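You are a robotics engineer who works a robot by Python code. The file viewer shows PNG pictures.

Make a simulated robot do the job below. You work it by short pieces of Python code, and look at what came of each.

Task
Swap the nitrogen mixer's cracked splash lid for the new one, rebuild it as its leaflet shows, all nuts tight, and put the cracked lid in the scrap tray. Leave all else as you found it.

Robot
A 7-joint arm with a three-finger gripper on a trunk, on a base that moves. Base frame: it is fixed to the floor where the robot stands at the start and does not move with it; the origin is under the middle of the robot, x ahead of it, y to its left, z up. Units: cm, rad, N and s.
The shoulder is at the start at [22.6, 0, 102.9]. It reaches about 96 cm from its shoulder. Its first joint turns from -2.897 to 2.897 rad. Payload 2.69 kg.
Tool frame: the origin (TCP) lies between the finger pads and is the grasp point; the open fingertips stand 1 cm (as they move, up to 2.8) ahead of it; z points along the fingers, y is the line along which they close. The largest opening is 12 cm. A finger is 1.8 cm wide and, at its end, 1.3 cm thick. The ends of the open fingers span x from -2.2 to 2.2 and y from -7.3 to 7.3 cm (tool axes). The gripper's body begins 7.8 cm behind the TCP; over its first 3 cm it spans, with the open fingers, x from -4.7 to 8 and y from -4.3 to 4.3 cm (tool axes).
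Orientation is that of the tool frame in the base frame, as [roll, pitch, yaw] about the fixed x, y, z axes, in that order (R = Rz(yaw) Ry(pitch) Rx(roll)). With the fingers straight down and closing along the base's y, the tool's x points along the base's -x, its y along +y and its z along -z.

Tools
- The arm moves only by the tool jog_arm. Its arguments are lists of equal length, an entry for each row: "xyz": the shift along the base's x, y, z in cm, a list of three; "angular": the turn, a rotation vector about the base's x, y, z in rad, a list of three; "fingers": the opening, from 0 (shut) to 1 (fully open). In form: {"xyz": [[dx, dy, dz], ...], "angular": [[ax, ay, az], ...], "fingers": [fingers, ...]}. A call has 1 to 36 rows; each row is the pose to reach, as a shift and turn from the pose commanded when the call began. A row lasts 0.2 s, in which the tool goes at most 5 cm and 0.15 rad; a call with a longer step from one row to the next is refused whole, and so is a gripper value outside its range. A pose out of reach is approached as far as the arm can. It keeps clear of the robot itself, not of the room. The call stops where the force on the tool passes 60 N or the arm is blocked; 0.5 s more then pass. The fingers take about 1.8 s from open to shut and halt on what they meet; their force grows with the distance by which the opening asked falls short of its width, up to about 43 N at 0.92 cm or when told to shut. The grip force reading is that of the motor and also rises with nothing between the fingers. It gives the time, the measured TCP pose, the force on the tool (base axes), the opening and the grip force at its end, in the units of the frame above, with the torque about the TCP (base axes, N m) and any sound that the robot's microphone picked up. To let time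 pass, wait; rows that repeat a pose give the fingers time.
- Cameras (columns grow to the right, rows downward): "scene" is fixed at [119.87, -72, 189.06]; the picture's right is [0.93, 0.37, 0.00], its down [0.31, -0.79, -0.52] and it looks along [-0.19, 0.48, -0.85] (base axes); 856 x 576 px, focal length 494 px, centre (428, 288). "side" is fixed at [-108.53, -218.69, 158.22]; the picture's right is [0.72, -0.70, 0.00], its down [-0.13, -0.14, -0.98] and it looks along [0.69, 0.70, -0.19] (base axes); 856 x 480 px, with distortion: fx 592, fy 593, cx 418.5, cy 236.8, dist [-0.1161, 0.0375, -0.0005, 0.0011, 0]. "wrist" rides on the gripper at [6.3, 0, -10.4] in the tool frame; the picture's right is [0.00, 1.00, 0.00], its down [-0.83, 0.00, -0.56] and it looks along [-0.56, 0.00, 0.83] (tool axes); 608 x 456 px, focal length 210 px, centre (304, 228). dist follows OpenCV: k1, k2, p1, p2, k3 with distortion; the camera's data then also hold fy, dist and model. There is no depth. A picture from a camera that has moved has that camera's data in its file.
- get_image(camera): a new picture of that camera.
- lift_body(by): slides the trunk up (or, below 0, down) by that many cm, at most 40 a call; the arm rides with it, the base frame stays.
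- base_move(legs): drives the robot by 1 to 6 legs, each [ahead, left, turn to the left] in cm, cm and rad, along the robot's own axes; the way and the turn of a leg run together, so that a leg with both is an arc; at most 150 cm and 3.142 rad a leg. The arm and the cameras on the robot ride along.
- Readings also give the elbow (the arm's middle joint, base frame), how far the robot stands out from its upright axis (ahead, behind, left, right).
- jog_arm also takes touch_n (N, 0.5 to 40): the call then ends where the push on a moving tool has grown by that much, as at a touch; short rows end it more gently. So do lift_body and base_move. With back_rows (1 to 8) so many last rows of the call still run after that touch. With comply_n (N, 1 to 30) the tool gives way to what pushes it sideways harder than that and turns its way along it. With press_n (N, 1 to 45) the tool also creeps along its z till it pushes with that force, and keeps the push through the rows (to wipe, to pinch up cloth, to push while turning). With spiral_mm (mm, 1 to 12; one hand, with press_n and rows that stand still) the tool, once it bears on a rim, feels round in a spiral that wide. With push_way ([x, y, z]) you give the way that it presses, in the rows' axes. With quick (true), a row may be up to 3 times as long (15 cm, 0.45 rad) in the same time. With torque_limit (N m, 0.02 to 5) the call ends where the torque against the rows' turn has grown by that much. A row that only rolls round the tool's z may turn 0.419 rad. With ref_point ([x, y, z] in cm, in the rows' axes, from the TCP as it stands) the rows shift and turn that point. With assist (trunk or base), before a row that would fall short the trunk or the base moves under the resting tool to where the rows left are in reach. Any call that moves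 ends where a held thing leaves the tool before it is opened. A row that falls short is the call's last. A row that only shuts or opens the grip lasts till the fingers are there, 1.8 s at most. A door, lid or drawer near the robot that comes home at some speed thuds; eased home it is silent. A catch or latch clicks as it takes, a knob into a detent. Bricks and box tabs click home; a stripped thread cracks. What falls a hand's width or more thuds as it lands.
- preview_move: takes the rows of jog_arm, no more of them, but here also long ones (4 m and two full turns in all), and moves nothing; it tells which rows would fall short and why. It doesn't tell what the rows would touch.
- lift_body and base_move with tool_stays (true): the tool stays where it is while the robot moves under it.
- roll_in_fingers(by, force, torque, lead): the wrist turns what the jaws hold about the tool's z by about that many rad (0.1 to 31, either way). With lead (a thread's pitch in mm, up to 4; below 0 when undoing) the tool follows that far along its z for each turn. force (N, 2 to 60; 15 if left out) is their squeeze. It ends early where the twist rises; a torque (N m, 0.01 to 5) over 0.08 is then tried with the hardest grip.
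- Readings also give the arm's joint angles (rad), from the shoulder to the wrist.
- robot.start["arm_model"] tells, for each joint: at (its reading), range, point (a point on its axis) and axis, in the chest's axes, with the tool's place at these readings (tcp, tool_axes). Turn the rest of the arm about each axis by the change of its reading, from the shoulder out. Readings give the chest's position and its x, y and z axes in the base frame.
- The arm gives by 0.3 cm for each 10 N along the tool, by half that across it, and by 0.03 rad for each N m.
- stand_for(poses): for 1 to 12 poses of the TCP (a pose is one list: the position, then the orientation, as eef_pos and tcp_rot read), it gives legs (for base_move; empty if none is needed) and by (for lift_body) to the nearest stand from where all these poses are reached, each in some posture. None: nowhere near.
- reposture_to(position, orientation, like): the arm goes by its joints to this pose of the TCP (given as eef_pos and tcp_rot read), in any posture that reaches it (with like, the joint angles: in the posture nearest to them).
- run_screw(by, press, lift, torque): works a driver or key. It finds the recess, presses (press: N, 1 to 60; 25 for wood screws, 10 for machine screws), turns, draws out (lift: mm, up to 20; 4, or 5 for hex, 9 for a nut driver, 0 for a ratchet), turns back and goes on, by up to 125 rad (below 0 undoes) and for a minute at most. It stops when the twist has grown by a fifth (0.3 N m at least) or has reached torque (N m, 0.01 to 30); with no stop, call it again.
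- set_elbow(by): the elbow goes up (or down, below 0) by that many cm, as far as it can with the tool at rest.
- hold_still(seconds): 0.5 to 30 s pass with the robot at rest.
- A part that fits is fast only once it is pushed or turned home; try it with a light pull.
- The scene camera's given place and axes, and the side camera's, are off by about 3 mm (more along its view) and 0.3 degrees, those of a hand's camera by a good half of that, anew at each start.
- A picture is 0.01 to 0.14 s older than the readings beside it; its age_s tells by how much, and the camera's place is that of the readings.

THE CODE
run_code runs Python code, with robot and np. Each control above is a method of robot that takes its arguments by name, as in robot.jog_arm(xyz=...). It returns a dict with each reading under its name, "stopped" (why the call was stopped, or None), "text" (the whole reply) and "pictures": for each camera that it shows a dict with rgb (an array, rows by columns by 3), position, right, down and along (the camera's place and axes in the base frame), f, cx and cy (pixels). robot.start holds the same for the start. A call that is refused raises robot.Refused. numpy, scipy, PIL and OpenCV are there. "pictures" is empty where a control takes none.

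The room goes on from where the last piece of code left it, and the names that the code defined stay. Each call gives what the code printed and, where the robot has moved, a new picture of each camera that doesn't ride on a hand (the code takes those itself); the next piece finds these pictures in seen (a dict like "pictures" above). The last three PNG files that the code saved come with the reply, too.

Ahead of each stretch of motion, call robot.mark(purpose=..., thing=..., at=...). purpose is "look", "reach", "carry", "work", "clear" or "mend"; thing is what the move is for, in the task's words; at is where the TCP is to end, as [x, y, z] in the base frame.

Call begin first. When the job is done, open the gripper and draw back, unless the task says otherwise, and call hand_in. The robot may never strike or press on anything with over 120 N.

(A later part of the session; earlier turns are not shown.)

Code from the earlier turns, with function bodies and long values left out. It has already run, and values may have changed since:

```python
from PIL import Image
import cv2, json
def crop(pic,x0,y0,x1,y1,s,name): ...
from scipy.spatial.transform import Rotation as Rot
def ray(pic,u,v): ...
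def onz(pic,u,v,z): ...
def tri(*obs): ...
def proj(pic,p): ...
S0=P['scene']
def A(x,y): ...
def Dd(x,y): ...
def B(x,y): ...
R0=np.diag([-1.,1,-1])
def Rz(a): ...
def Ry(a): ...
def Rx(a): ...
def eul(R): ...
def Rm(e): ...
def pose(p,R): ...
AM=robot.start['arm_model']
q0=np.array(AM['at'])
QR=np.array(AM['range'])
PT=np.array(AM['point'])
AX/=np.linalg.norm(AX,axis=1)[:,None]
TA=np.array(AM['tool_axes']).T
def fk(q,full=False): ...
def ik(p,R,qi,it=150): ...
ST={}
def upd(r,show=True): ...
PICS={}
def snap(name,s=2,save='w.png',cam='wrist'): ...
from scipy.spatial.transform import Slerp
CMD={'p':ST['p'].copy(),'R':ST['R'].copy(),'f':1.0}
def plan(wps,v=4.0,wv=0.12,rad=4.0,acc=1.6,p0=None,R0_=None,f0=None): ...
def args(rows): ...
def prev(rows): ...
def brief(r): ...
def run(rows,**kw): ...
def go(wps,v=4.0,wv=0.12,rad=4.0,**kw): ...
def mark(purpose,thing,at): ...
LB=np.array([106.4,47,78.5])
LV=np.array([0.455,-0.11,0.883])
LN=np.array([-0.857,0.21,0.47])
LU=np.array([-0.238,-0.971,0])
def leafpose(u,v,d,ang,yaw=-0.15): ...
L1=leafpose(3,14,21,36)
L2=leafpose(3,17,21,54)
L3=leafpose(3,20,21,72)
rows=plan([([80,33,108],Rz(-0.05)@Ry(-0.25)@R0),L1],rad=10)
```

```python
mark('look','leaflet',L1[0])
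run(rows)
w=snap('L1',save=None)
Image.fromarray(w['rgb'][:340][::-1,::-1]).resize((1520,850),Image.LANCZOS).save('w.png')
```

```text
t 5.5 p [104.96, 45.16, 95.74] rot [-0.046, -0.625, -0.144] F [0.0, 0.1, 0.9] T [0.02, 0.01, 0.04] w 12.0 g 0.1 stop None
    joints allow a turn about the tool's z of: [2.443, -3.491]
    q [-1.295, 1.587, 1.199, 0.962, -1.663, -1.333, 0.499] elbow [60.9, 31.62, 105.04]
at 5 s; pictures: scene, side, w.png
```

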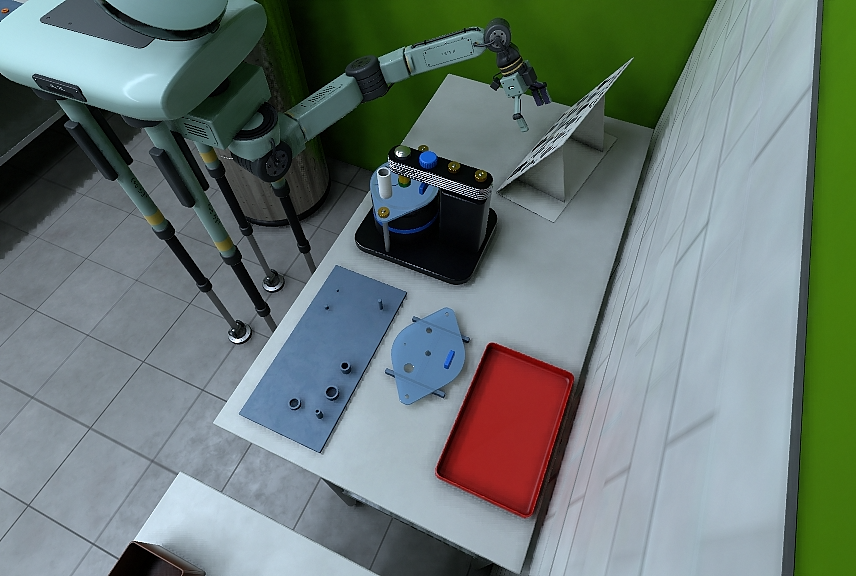

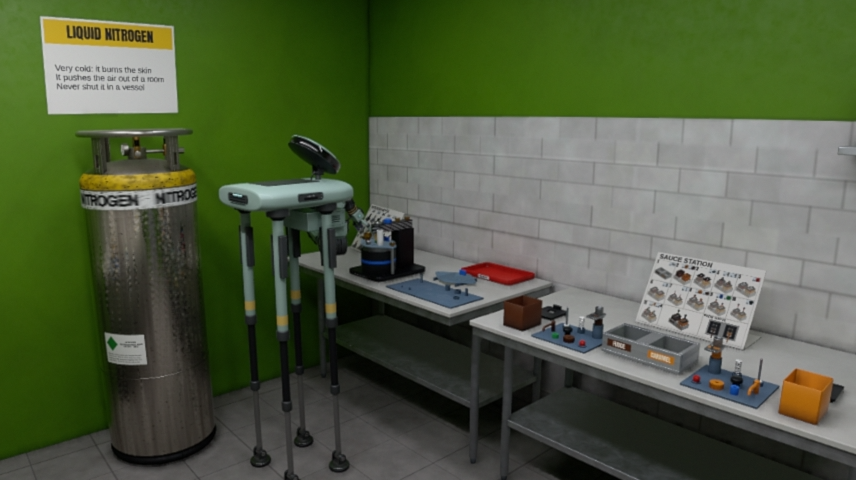

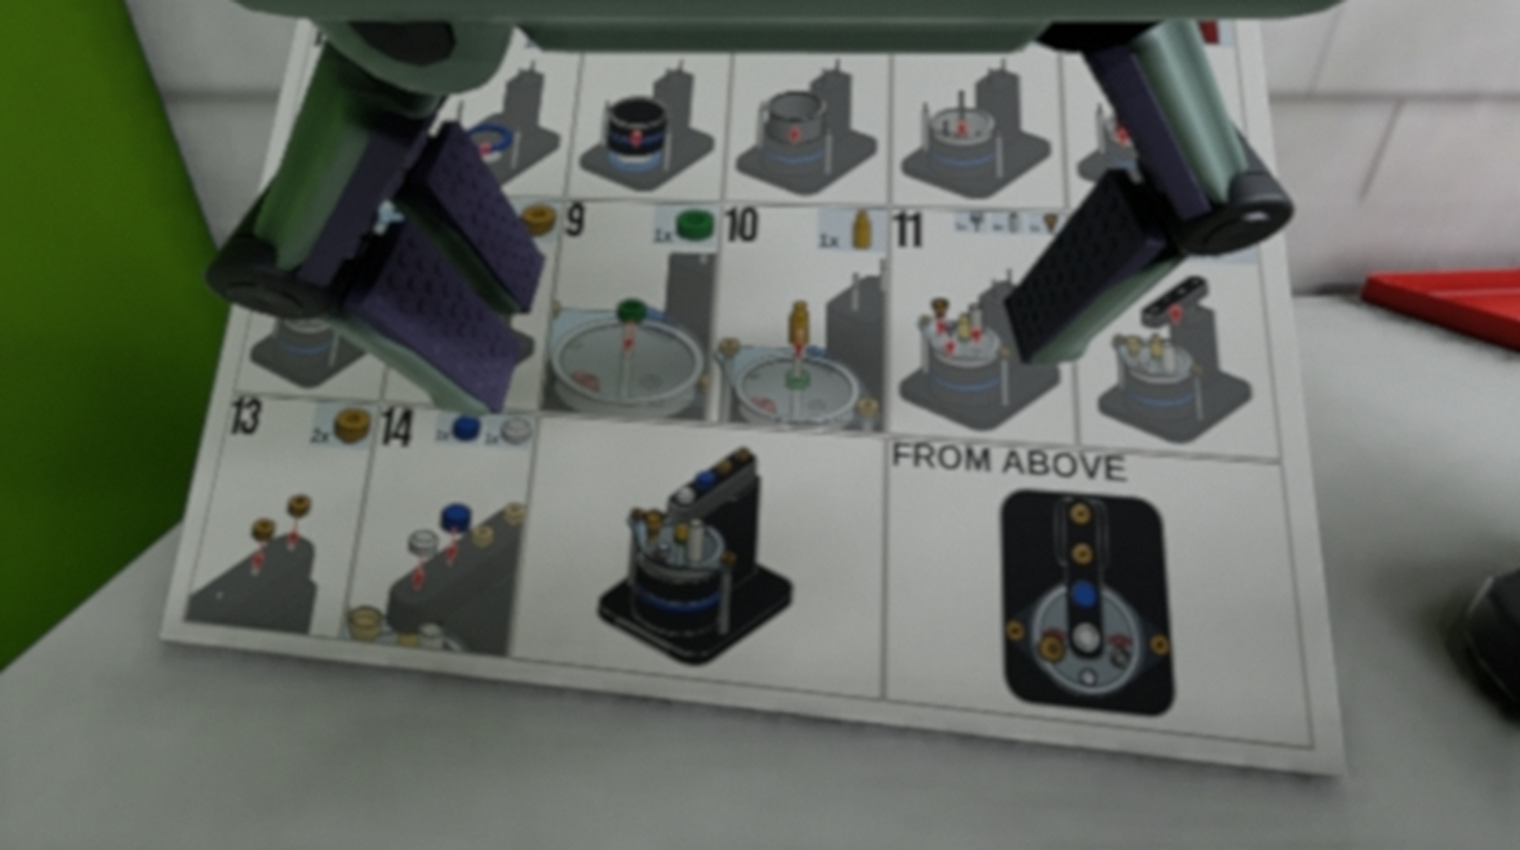

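```python
L2=leafpose(3,18,21,58)
mark('look','leaflet',L2[0])
go([L2])
w=snap('L2',save=None)
im=Image.fromarray(w['rgb'][:340][::-1,::-1])
im.resize((1520,850),Image.LANCZOS).save('w.png')
im.crop((40,150,320,340)).resize((1400,950),Image.LANCZOS).save('a.png')
im.crop((300,150,580,340)).resize((1400,950),Image.LANCZOS).save('b.png')
```

```text
t 7.1 p [107.62, 44.62, 103.88] rot [-0.075, -1.015, -0.131] F [-0.3, 1.3, 0.5] T [-0.01, 0.0, 0.04] w 12.0 g 0.1 stop None
    joints allow a turn about the tool's z of: [2.443, -3.84]
    q [-1.358, 1.511, 1.047, 1.077, -1.738, -1.096, 0.525] elbow [58.01, 32.42, 102.69]
at 7 s; pictures: scene, side, w.png, a.png, b.png
```

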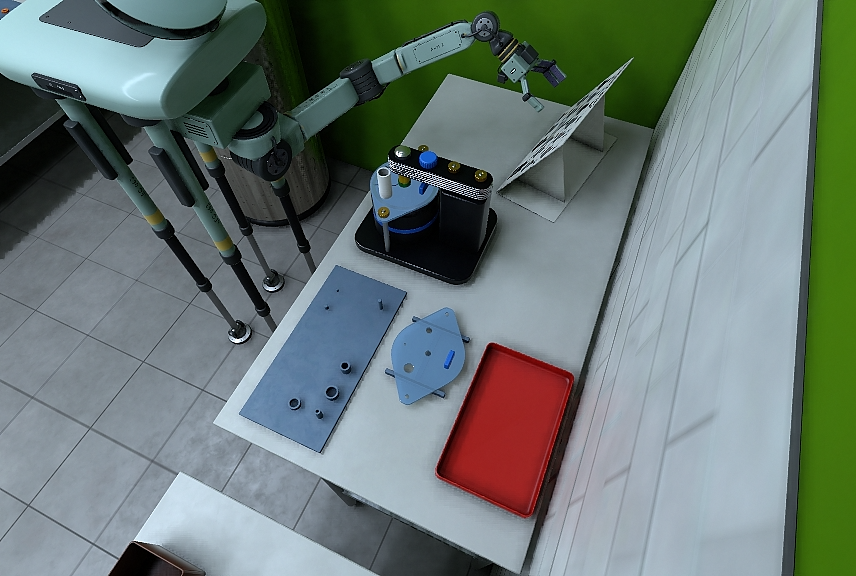

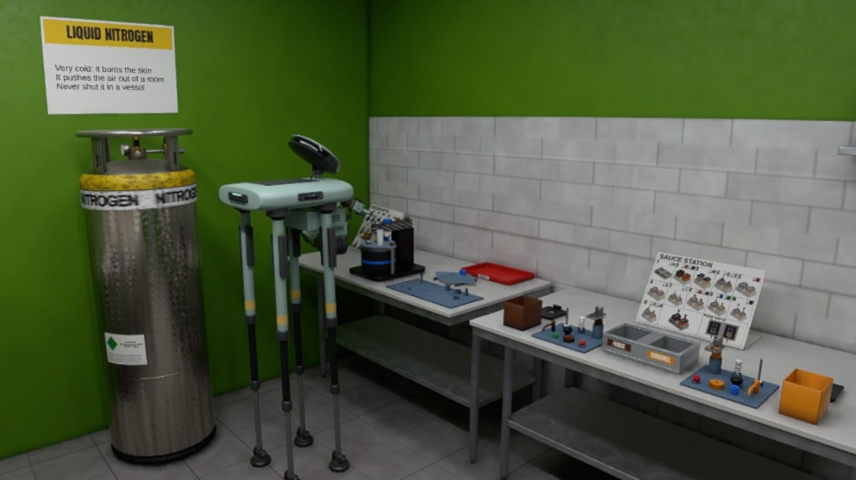

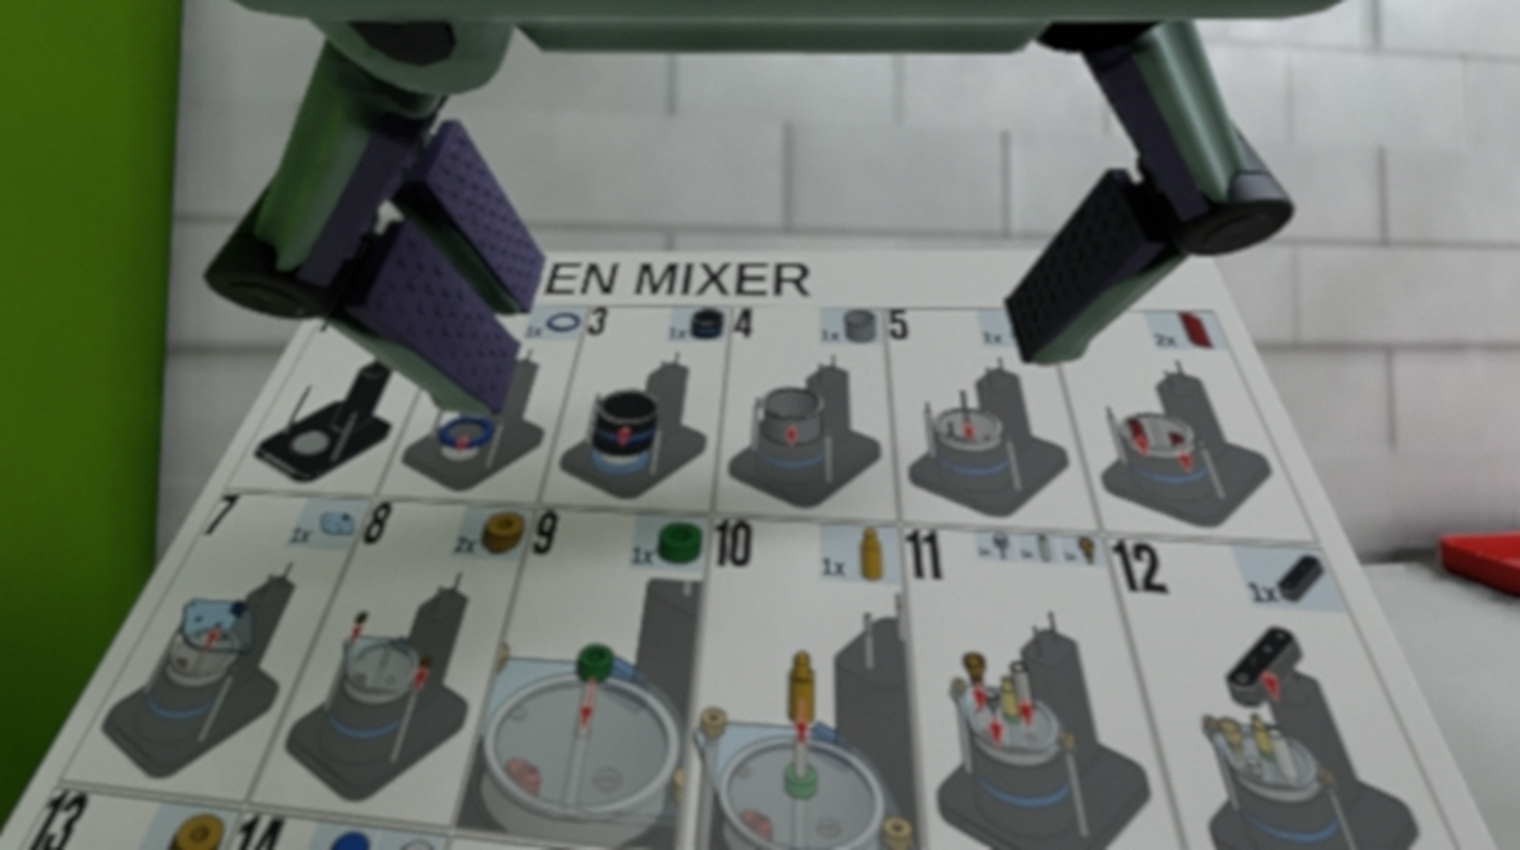

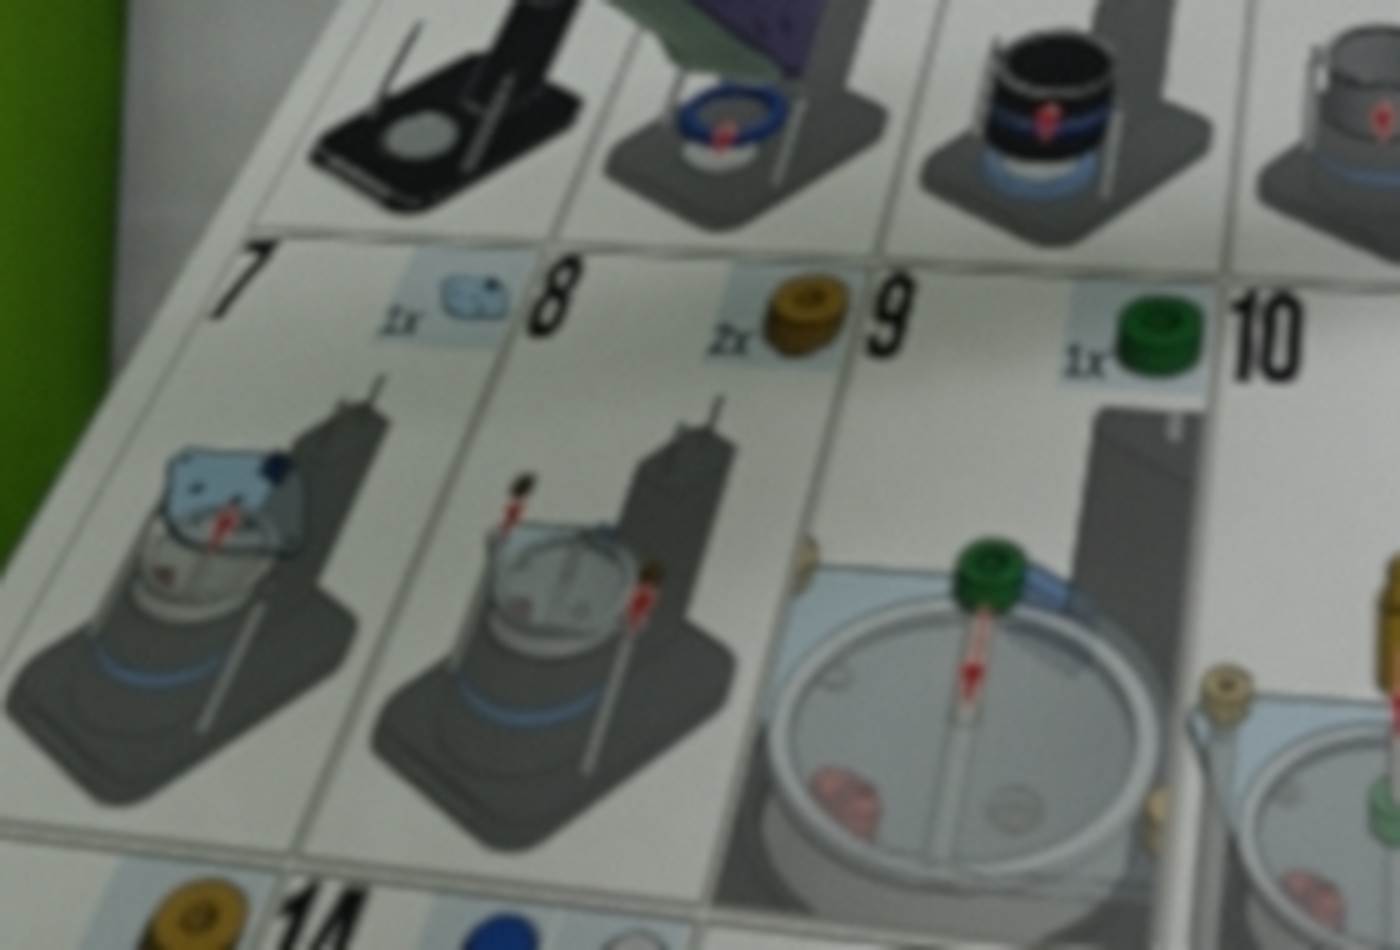

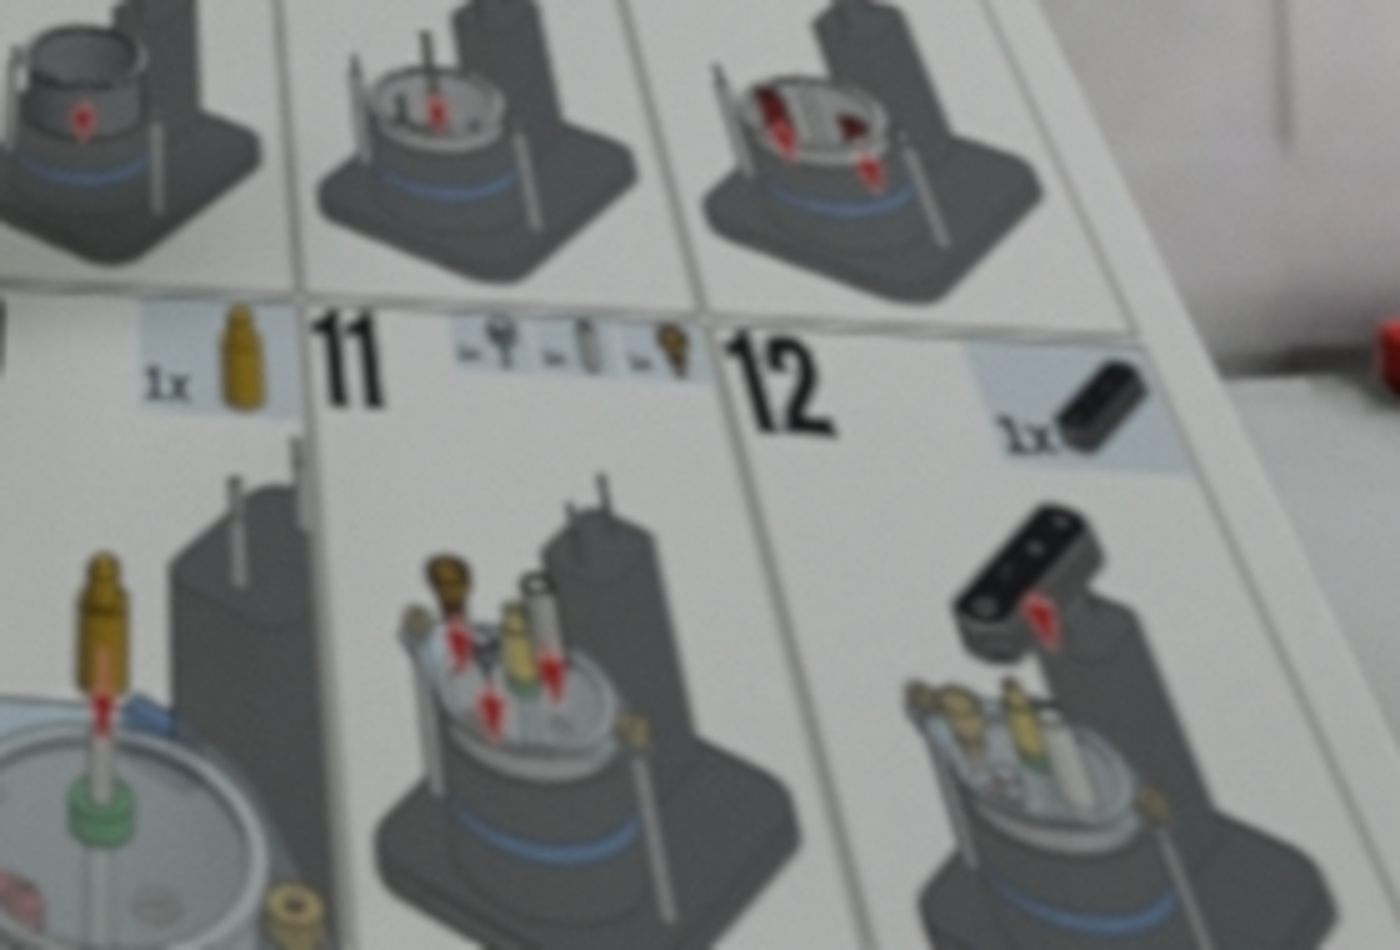

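```python
YM=-0.045
def RY(a): return Rz(a)@R0
def chk(S,p,yaw,qi=q0):
    q,e=ik(np.array(p,float)-np.array([S[0]-10,S[1],102.85]),RY(yaw),qi)
    el=fk(q,True)[2][3]+np.array([S[0]-10,S[1],102.85])
    print(p,round(yaw,2),'ok' if e<2e-3 else 'NO %.3f'%e,q,el); return q
S=(51.5,-24)
for p,y in [([82.5,6.3,116],YM),([82.5,6.3,109],YM),([102,5.4,110],YM),([102,5.4,114],YM),([92,5.9,114],YM),([83,17.8,100],YM),([79.8,1.3,112],YM),([86.3,-19.5,85],YM),([79,-29,81],YM),([78.4,-49.8,81],YM),([85,-50,92],YM),([107.5,-27,83],YM-1.57),([107.5,-27,83],YM+1.57),([88,6,100],YM+1.57),([88,6,100],YM-1.57),([119.6,-35,88],YM-1.57),([119.6,-35,88],YM+1.57)]:
    chk(S,p,y)
im=Image.fromarray(PICS['L1']['rgb'][:340][::-1,::-1])
im.crop((60,150,330,280)).resize((1620,780),Image.LANCZOS).save('a.png')
im.crop((350,170,520,300)).resize((1190,910),Image.LANCZOS).save('b.png')
def sync(): CMD['p']=ST['p'].copy();CMD['R']=ST['R'].copy()
sync()
rows=plan([([78.5,28.5,115],RY(YM))]); prev(rows)
```

```text
[82.5, 6.3, 116] -0.04 ok [-1.71  2.1   1.08  1.53 -2.15 -2.01 -0.05] [ 50.54   6.29 122.59]
[82.5, 6.3, 109] -0.04 ok [-1.69  1.9   1.05  1.71 -2.01 -2.01 -0.16] [ 50.52   9.69 115.99]
[102, 5.4, 110] -0.04 ok [-1.11  2.01  1.36  1.04 -1.87 -1.96  0.01] [ 69.01   3.31 118.84]
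[102, 5.4, 114] -0.04 ok [-1.05  2.09  1.41  0.9  -1.91 -2.01  0.08] [ 69.99   1.04 121.28]
[92, 5.9, 114] -0.04 ok [-1.41  2.06  1.2   1.32 -2.   -2.01 -0.06] [ 59.84   6.16 120.99]
[83, 17.8, 100] -0.04 ok [-1.7   1.72  1.18  1.55 -1.72 -1.96  0.13] [ 50.25  11.53 109.51]
[79.8, 1.3, 112] -0.04 ok [-1.75  1.97  0.96  1.81 -2.15 -2.01 -0.27] [ 48.66   8.45 118.58]
[86.3, -19.5, 85] -0.04 ok [-1.31  1.89  1.53  2.31 -1.83 -1.39 -0.93] [ 63.65   8.15 114.14]
[79, -29, 81] -0.04 ok [-1.09  2.02  1.65  2.54 -1.78 -1.16 -1.35] [ 69.74   3.17 118.27]
[78.4, -49.8, 81] -0.04 ok [-0.31  2.12  1.8   2.25 -1.9  -1.07 -1.75] [ 82.2  -17.77 120.94]
[85, -50, 92] -0.04 ok [-0.42  2.15  1.58  2.02 -2.1  -1.32 -1.48] [ 80.37 -14.82 122.62]
[107.5, -27, 83] -1.61 ok [-0.73  1.63  1.54  1.56 -1.63 -1.61  0.78] [ 80.7   -2.76 105.09]
[107.5, -27, 83] 1.53 ok [-0.65  2.02  1.97  1.56 -2.06 -1.22 -2.25] [ 79.67  -6.57 117.38]
[88, 6, 100] 1.53 ok [-1.67  2.11  1.46  1.75 -2.12 -1.58 -1.64] [ 51.89   6.96 121.55]
[88, 6, 100] -1.61 ok [-1.53  1.66  1.11  1.75 -1.76 -2.01  1.34] [ 55.93  11.56 107.76]
[119.6, -35, 88] -1.61 ok [-0.22  1.71  1.58  0.75 -1.67 -1.66  1.08] [ 87.07 -19.65 107.81]
[119.6, -35, 88] 1.53 ok [-0.18  1.87  2.    0.76 -2.09 -1.51 -2.01] [ 86.34 -20.77 112.03]
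12 every row is in reach
at 7 s; pictures: scene, side, a.png, b.png
```

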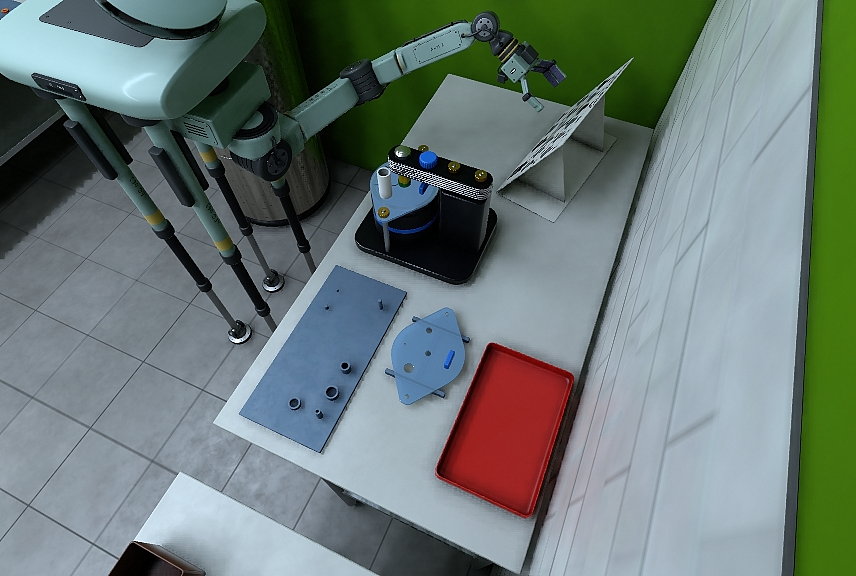

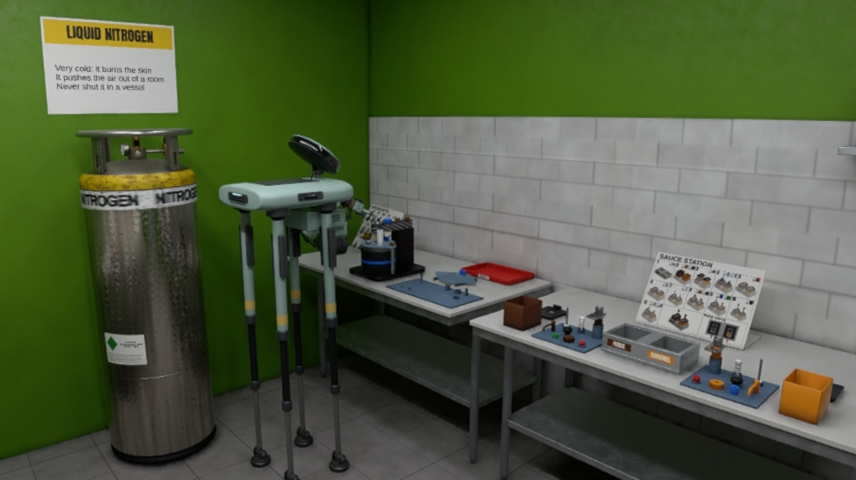

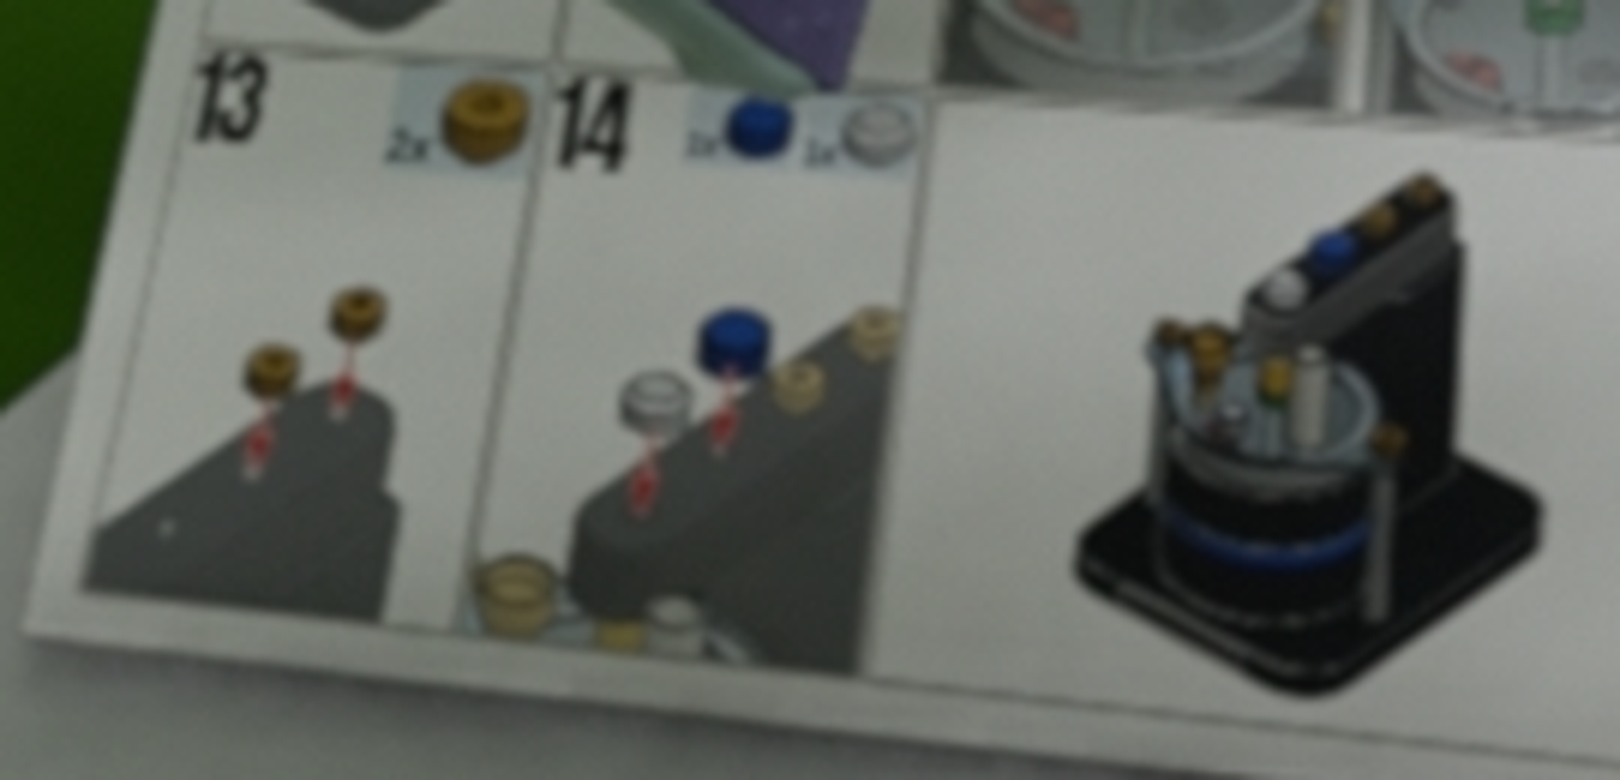

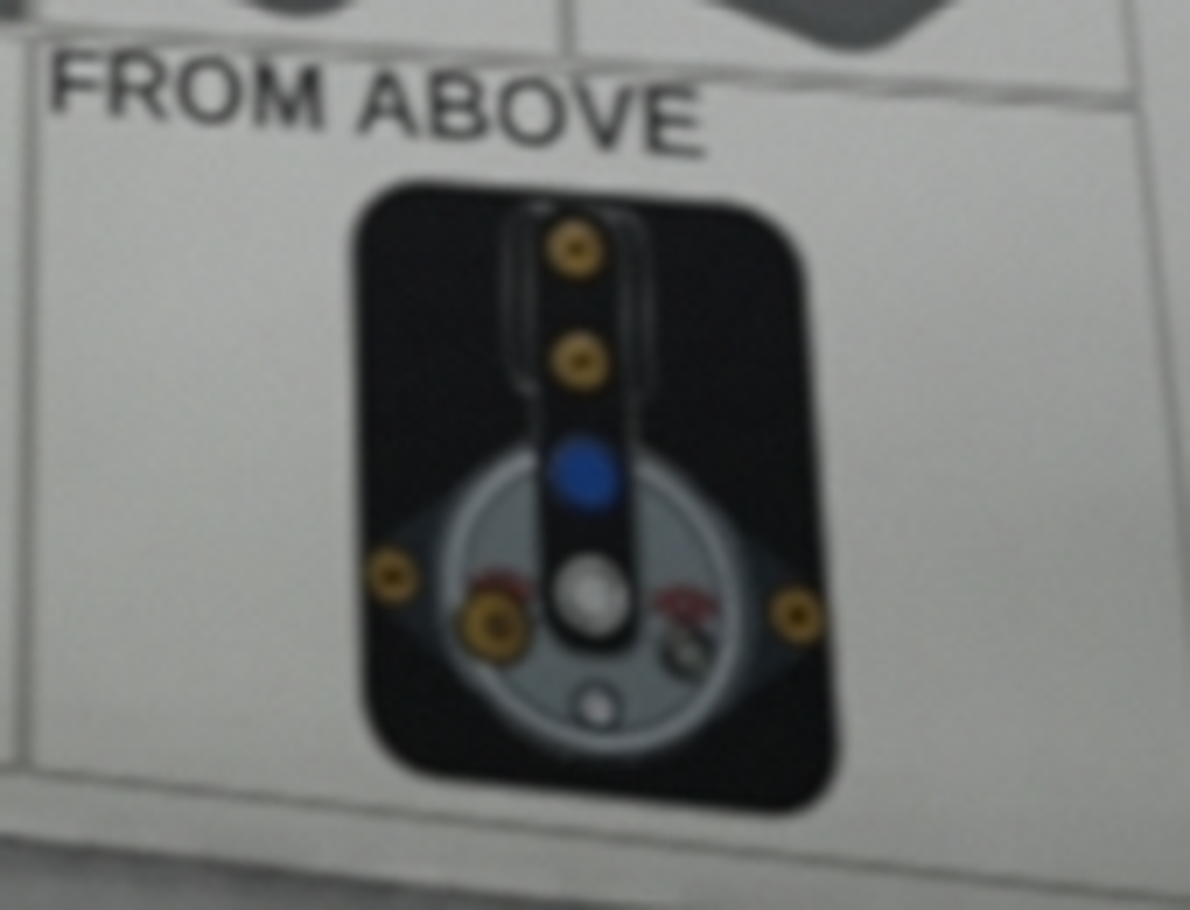

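```python
mark('reach','silver cap',[78.5,28.5,115])
run(rows)
w=snap('m1',2.5)
```

```text
t 10.7 p [106.73, 46.13, 102.23] rot [-0.092, -1.002, -0.107] F [-0.8, 0.5, -1.6] T [-0.07, -0.22, -0.04] w 12.0 g 0.1 stop stopped in row 1: the arm was blocked (forearm on something outside); the commanded pose is now the measured one
    joints allow a turn about the tool's z of: [2.269, -4.538]
    the forearm leant on something, up to 60 N
    hardest press of base, trunk or arm so far: 55 N
    stops so far: 1
    stopped in row 1: the arm was blocked (forearm on something outside); the commanded pose is now the measured one
    q [-0.607, 1.309, -0.606, 1.072, -0.283, -1.77, 0.939] elbow [75.59, 20.15, 96.18]
at 11 s; hardest press of base, trunk or arm so far: 55 N; pictures: scene, side, w.png
```

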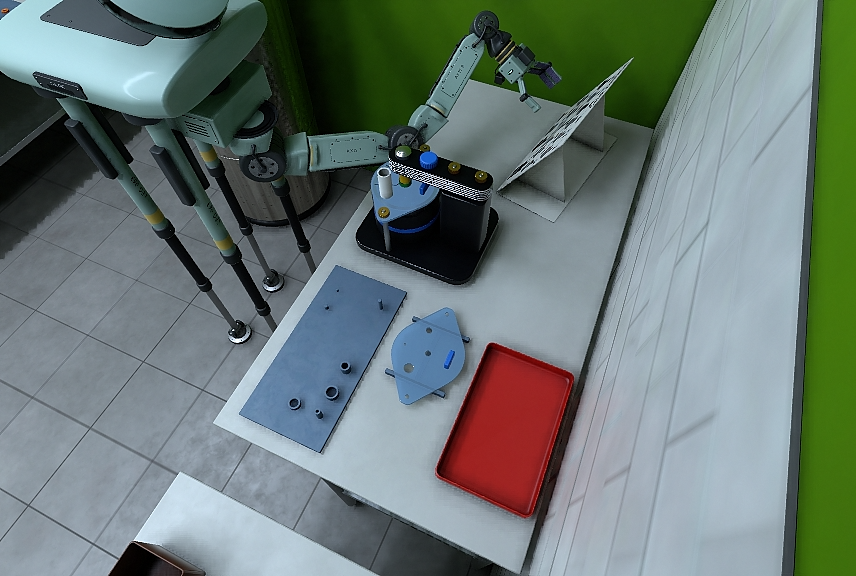

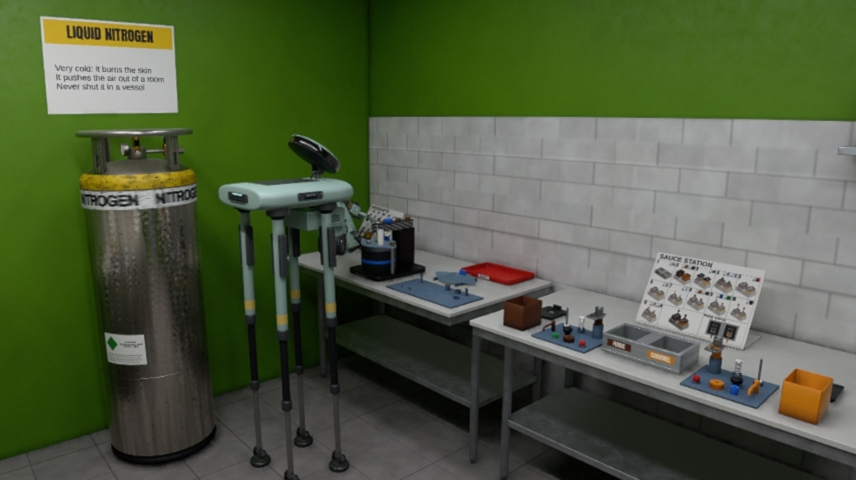

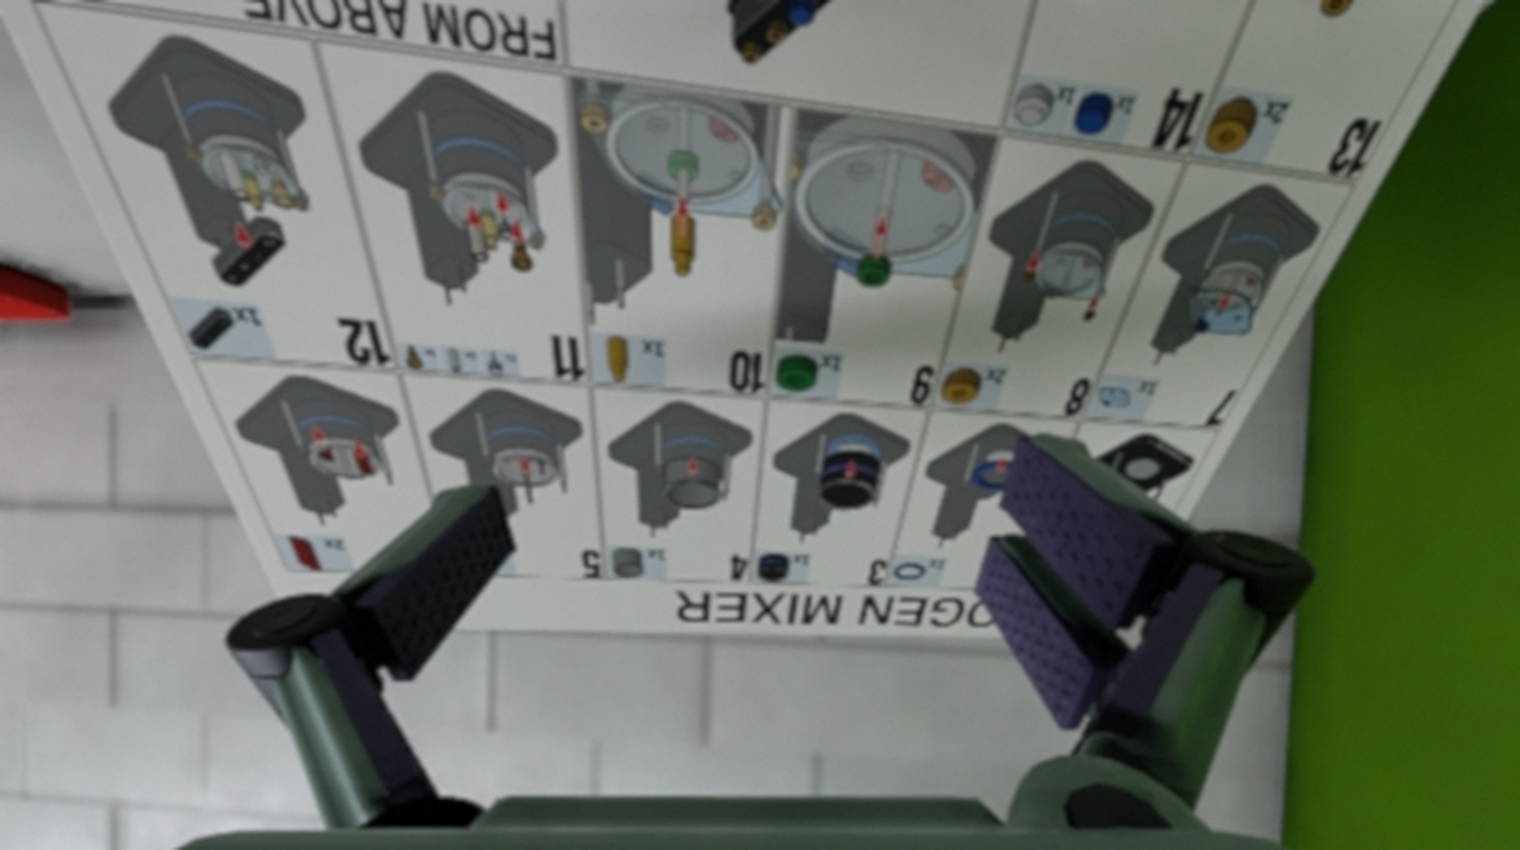

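```python
S1=seen['scene']
a=Image.fromarray(S0['rgb']).crop((345,110,515,295)).resize((680,740),Image.LANCZOS);b=Image.fromarray(S1['rgb']).crop((345,110,515,295)).resize((680,740),Image.LANCZOS)
c=Image.new('RGB',(1360,740));c.paste(a,(0,0));c.paste(b,(680,0));c.save('a.png')
def shift(Pa,Pb,u,v,h=7):
    A_=cv2.resize(Pa['rgb'][v-h:v+h+1,u-h:u+h+1],None,fx=8,fy=8,interpolation=cv2.INTER_CUBIC)
    B_=cv2.resize(Pb['rgb'][v-h-5:v+h+6,u-h-5:u+h+6],None,fx=8,fy=8,interpolation=cv2.INTER_CUBIC)
    m=cv2.matchTemplate(B_,A_,cv2.TM_CCOEFF_NORMED);_,mx,_,l=cv2.minMaxLoc(m);return np.array(l)/8-5,round(mx,2)
for n,(u,v) in dict(blue=(428,159),nutB=(481,175),tube=(384,174),nutC=(384,212),corner=(457,282),corner2=(356,238)).items(): print(n,shift(S0,S1,u,v))
print(ST['r']['text'])
qn=ST['q'].copy();CH=np.array(ST['r']['chest position'])
p,R,pts,axs=fk(qn,True);print(p+CH,pts+CH)
# continuation into the elbow-right posture
def swivel(q,p,R,dz,n=40):
    out=[]
    for k in range(n):
        pp,RR,pts,axs=fk(q,True);J=np.vstack([np.cross(axs,pp-pts).T/30,axs.T]);nv=np.linalg.svd(J)[2][-1]
        if (fk(q+nv*1e-3,True)[2][3][2]-pts[3][2])*dz<0: nv=-nv
        q,e=ik(p,R,np.clip(q+nv*0.1,QR[:,0],QR[:,1]));out.append(q)
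    return out
o=swivel(qn,p,R,1,45)
for q in o[::5]: print(q,fk(q,True)[2][3]+CH)
```

```text
blue (array([0.38, 0.5 ]), 0.95)
nutB (array([0.12, 0.88]), 0.89)
tube (array([0.5 , 0.12]), 0.88)
nutC (array([0.12, 0.  ]), 0.96)
corner (array([0.25, 0.12]), 0.99)
corner2 (array([ 1., -1.]), 0.98)
time: 10.7
eef_pos: [106.73, 46.13, 102.23]
tcp_rot: [-3.09, 1.005, 3.053]
wrist_force: [-0.8, 0.5, -1.6]
torque: [-0.07, -0.22, -0.04]
width: 12.0
gripper_force: 0.1
joint angles: [-0.607, 1.309, -0.606, 1.072, -0.283, -1.77, 0.939]
elbow: [75.59, 20.15, 96.18]
joints allow a turn about the tool's z of: [2.269, -4.538]
the forearm leant on something, up to 60 N
trunk travel left (down, up): [-60.8, 0.5]
robot x, y, heading: [24.92, -1.91, 0.0]
stands out: [85.0, 30.6, 56.7, 30.6]
chest position: [37.54, -1.76, 103.08]
chest axes: [[1.0, 0.0023, -0.0013], [-0.0023, 1.0, -0.0019], [0.0013, 0.0019, 1.0]]
hardest press of base, trunk or arm so far: 55 N
stops so far: 1
stopped in row 1: the arm was blocked (forearm on something outside); the commanded pose is now the measured one
[106.88  46.   102.48] [[ 47.54  -1.76 113.08]
 [ 47.54  -1.76 103.08]
 [ 56.11   4.19 100.28]
 [ 75.57  20.16  96.56]
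 [ 81.14  29.86 101.03]
 [ 87.21  48.98 115.07]
 [ 93.06  48.09 111.33]]
[-0.58  1.33 -0.67  1.07 -0.22 -1.78  0.97] [76.14 19.58 97.13]
[-0.46  1.45 -0.97  1.07  0.1  -1.79  1.14] [ 78.41  16.95 100.72]
[-0.39  1.6  -1.26  1.07  0.42 -1.74  1.31] [ 79.52  14.99 105.34]
[-0.36  1.78 -1.56  1.07  0.74 -1.65  1.46] [ 79.25  13.98 110.51]
[-0.39  1.95 -1.87  1.07  1.04 -1.51  1.57] [ 77.55  14.12 115.56]
[-0.47  2.11 -2.2   1.07  1.32 -1.35  1.64] [ 74.73  15.34 119.72]
[-0.53  2.16 -2.35  1.07  1.44 -1.28  1.65] [ 73.26  16.15 121.13]
[-0.53  2.16 -2.35  1.07  1.44 -1.28  1.65] [ 73.26  16.15 121.13]
[-0.53  2.16 -2.35  1.07  1.44 -1.28  1.65] [ 73.26  16.15 121.13]
at 11 s; hardest press of base, trunk or arm so far: 55 N; pictures: a.png
```

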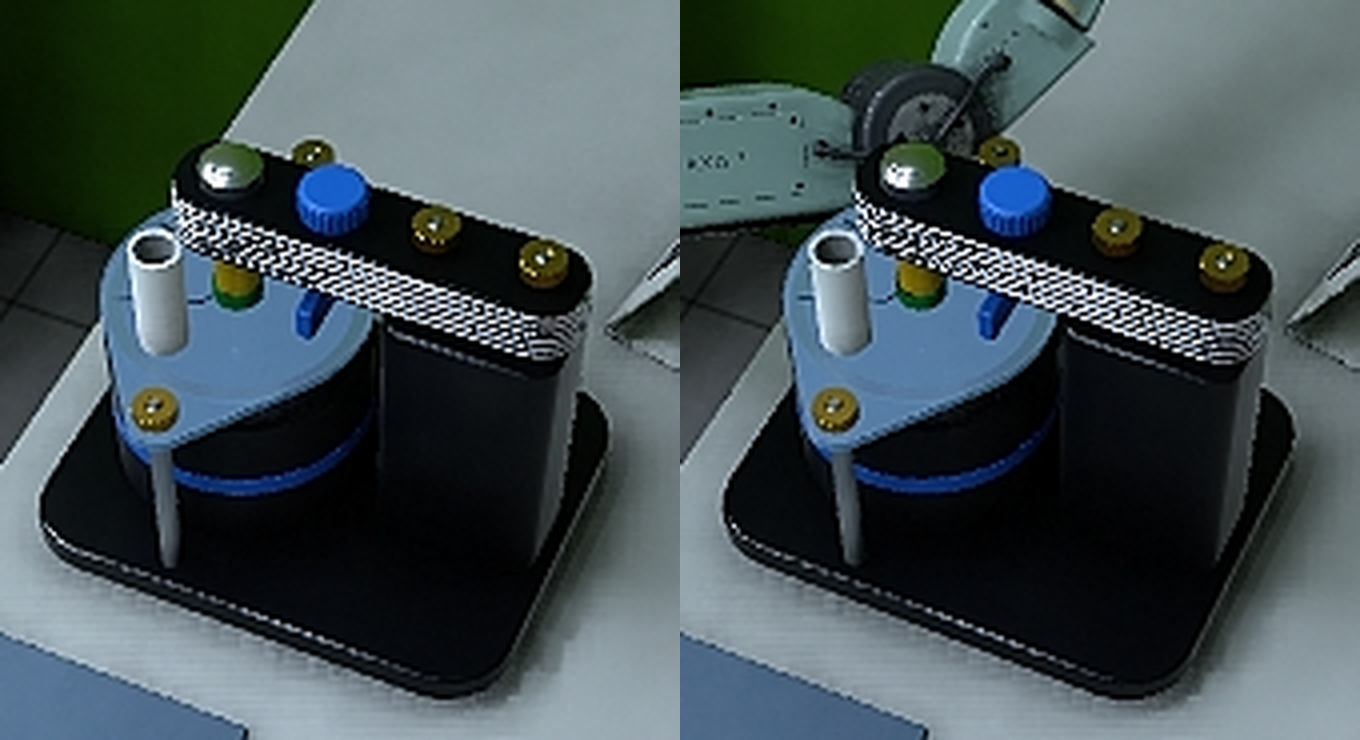

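```python
qr=o[-1].copy()
CH2=CH+np.array([-18,0,0])
tp=np.array([60.5,28.3,112.8]);YM=-0.06
# follow a cartesian path in the model to get the elbow-right posture
q=qr.copy()
for pp,RR,f in plan([(tp,RY(YM))],p0=ST['p']+[-18,0,0],R0_=ST['R']):
    q,e=ik(pp-CH2,RR,q)
print(q,e,fk(q,True)[2][3]+CH2)
for qq in swivel(q,tp-CH2,RY(YM),-1,6)+swivel(q,tp-CH2,RY(YM),1,3): print('  ',qq,fk(qq,True)[2][3]+CH2)
qt=q.copy()
for t in np.linspace(0,1,9):
    p,R,pts,axs=fk(qn+(qt-qn)*t,True);print(round(t,2),'tcp',p+CH2,'z',R[:,2],'elbow',pts[3]+CH2,'wrist',pts[5]+CH2)
S=(51.5,-24)
for p,y in [([82.5,6.3,113],YM),([82.5,6.3,109],YM),([102,5.4,110],YM),([102,5.4,113],YM),([92,5.9,113],YM),([83,17.8,100],YM),([79.8,1.3,110],YM),([86.3,-19.5,85],YM),([79,-29,81],YM),([78.4,-49.8,81],YM),([85,-50,92],YM),([107.5,-27,83],YM-1.57),([107.5,-27,83],YM+1.57),([88,6,100],YM+1.57),([88,6,100],YM-1.57),([119.6,-35,88],YM-1.57),([119.6,-35,88],YM+1.57)]:
    chk(S,p,y,qt)
```

```text
[ 0.23  2.13 -1.16  1.63  2.19 -1.88  1.68] 3.6930551967359407e-07 [ 59.27  -5.43 123.36]
   [ 0.2   2.08 -1.12  1.63  2.14 -1.93  1.71] [ 60.26  -4.86 121.92]
   [ 0.17  2.03 -1.08  1.63  2.1  -1.98  1.74] [ 61.17  -4.19 120.46]
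   [ 0.16  2.   -1.06  1.63  2.08 -2.01  1.76] [ 61.68  -3.72 119.56]
   [ 0.16  2.   -1.06  1.63  2.08 -2.01  1.76] [ 61.68  -3.72 119.56]
   [ 0.16  2.   -1.06  1.63  2.08 -2.01  1.76] [ 61.68  -3.72 119.56]
   [ 0.16  2.   -1.06  1.63  2.08 -2.01  1.76] [ 61.68  -3.72 119.56]
   [ 0.25  2.16 -1.19  1.63  2.21 -1.85  1.66] [ 58.56  -5.75 124.31]
   [ 0.25  2.16 -1.19  1.63  2.21 -1.85  1.66] [ 58.56  -5.75 124.31]
   [ 0.25  2.16 -1.19  1.63  2.21 -1.85  1.66] [ 58.56  -5.75 124.31]
0.0 tcp [ 88.88  46.   102.48] z [ 0.84 -0.13 -0.53] elbow [57.57 20.16 96.56] wrist [ 69.21  48.98 115.07]
0.12 tcp [ 88.48  45.89 107.09] z [ 0.8   0.03 -0.6 ] elbow [ 60.01  17.5  100.09] wrist [ 69.74  45.12 121.32]
0.25 tcp [ 86.67  45.42 111.2 ] z [ 0.74  0.17 -0.65] elbow [ 61.89  14.42 103.63] wrist [ 69.31  41.38 126.58]
0.38 tcp [ 83.64  44.42 114.27] z [ 0.66  0.27 -0.7 ] elbow [ 63.13  11.04 107.15] wrist [ 68.14  37.97 130.78]
0.5 tcp [ 79.71  42.74 115.98] z [ 0.56  0.33 -0.76] elbow [ 63.68   7.51 110.62] wrist [ 66.5   35.06 133.89]
0.62 tcp [ 75.23  40.26 116.28] z [ 0.45  0.32 -0.83] elbow [ 63.55   3.96 114.  ] wrist [ 64.67  32.71 135.92]
0.75 tcp [ 70.46  36.93 115.48] z [ 0.32  0.26 -0.91] elbow [ 62.73   0.53 117.27] wrist [ 62.92  30.89 136.94]
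0.88 tcp [ 65.54  32.84 114.1 ] z [ 0.17  0.14 -0.97] elbow [ 61.28  -2.64 120.4 ] wrist [ 61.48  29.48 137.04]
1.0 tcp [ 60.5  28.3 112.8] z [-0. -0. -1.] elbow [ 59.27  -5.43 123.36] wrist [ 60.5   28.31 136.34]
[82.5, 6.3, 113] -0.06 ok [ 0.22  2.14 -1.16  1.61  2.19 -1.89  1.68] [ 81.14 -27.34 123.32]
[82.5, 6.3, 109] -0.06 ok [ 0.24  2.09 -1.19  1.71  2.15 -1.82  1.7 ] [ 82.07 -28.21 121.72]
[102, 5.4, 110] -0.06 ok [ 0.06  2.02 -1.38  1.04  1.89 -1.95  1.15] [ 83.72 -22.32 119.21]
[102, 5.4, 113] -0.06 ok [ 0.01  2.07 -1.38  0.94  1.89 -2.    1.1 ] [ 82.89 -20.81 120.54]
[92, 5.9, 113] -0.06 ok [ 0.16  2.09 -1.26  1.35  2.05 -1.95  1.43] [ 82.3  -25.64 121.74]
[83, 17.8, 100] -0.06 ok [-0.08  2.02 -1.48  1.55  2.02 -1.66  1.73] [ 83.44 -18.04 118.74]
[79.8, 1.3, 110] -0.06 ok [ 0.4   2.08 -1.07  1.86  2.23 -1.84  1.74] [ 80.88 -32.95 121.96]
[86.3, -19.5, 85] -0.06 ok [ 1.02  1.58 -1.4   2.31  1.69 -1.7   1.36] [ 73.27 -52.88 103.62]
[79, -29, 81] -0.06 ok [ 1.43  1.38 -1.45  2.54  1.57 -1.79  1.16] [ 59.85 -58.64  96.62]
[78.4, -49.8, 81] -0.06 ok [ 1.83  1.19 -1.33  2.25  1.41 -1.99  0.4 ] [ 46.01 -57.52  90.41]
[85, -50, 92] -0.06 ok [ 1.6   1.47 -1.15  2.02  1.66 -1.99  0.48] [ 53.64 -60.04 100.57]
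[107.5, -27, 83] -1.63 ok [ 0.83  1.76 -1.67  1.56  1.76 -1.48  2.34] [ 78.01 -47.77 109.23]
[107.5, -27, 83] 1.51 ok [ 0.81  1.45 -1.35  1.56  1.44 -1.79 -0.79] [ 78.67 -47.6   99.22]
[88, 6, 100] 1.51 ok [ 0.19  1.73 -1.16  1.75  1.81 -1.94  0.13] [ 86.84 -27.43 109.77]
[88, 6, 100] -1.63 NO 0.057 [ 0.3   2.16 -1.53  1.71  2.19 -1.53  3.  ] [ 80.96 -29.5  123.11]
[119.6, -35, 88] -1.63 ok [ 0.54  1.73 -1.63  0.75  1.72 -1.65  1.85] [ 83.83 -39.27 108.3 ]
[119.6, -35, 88] 1.51 ok [ 0.53  1.61 -1.33  0.76  1.42 -1.76 -1.29] [ 84.24 -39.21 105.11]
at 11 s; hardest press of base, trunk or arm so far: 55 N; pictures: none, as the robot has not moved
```

```python
mark('mend','elbow against the mixer',ST['p']+[-18,0,0])
r=upd(robot.base_move(legs=[[-18,0,0]]),False);brief(r);print(r['chest position'])
```

```text
t 12.9 p [89.12, 45.47, 102.67] rot [-0.09, -1.007, -0.113] F [0.4, 0.2, 0.7] T [-0.02, 0.02, 0.01] w 12.0 g 0.1 stop None
    the forearm leant on something, up to 42 N
    hardest press of base, trunk or arm so far: 55 N
    stops so far: 1
    q [-0.599, 1.318, -0.623, 1.07, -0.267, -1.772, 0.949] elbow [58.03, 19.68, 96.81]
[19.64, -2.06, 102.98]
at 13 s; hardest press of base, trunk or arm so far: 55 N; pictures: scene, side
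```

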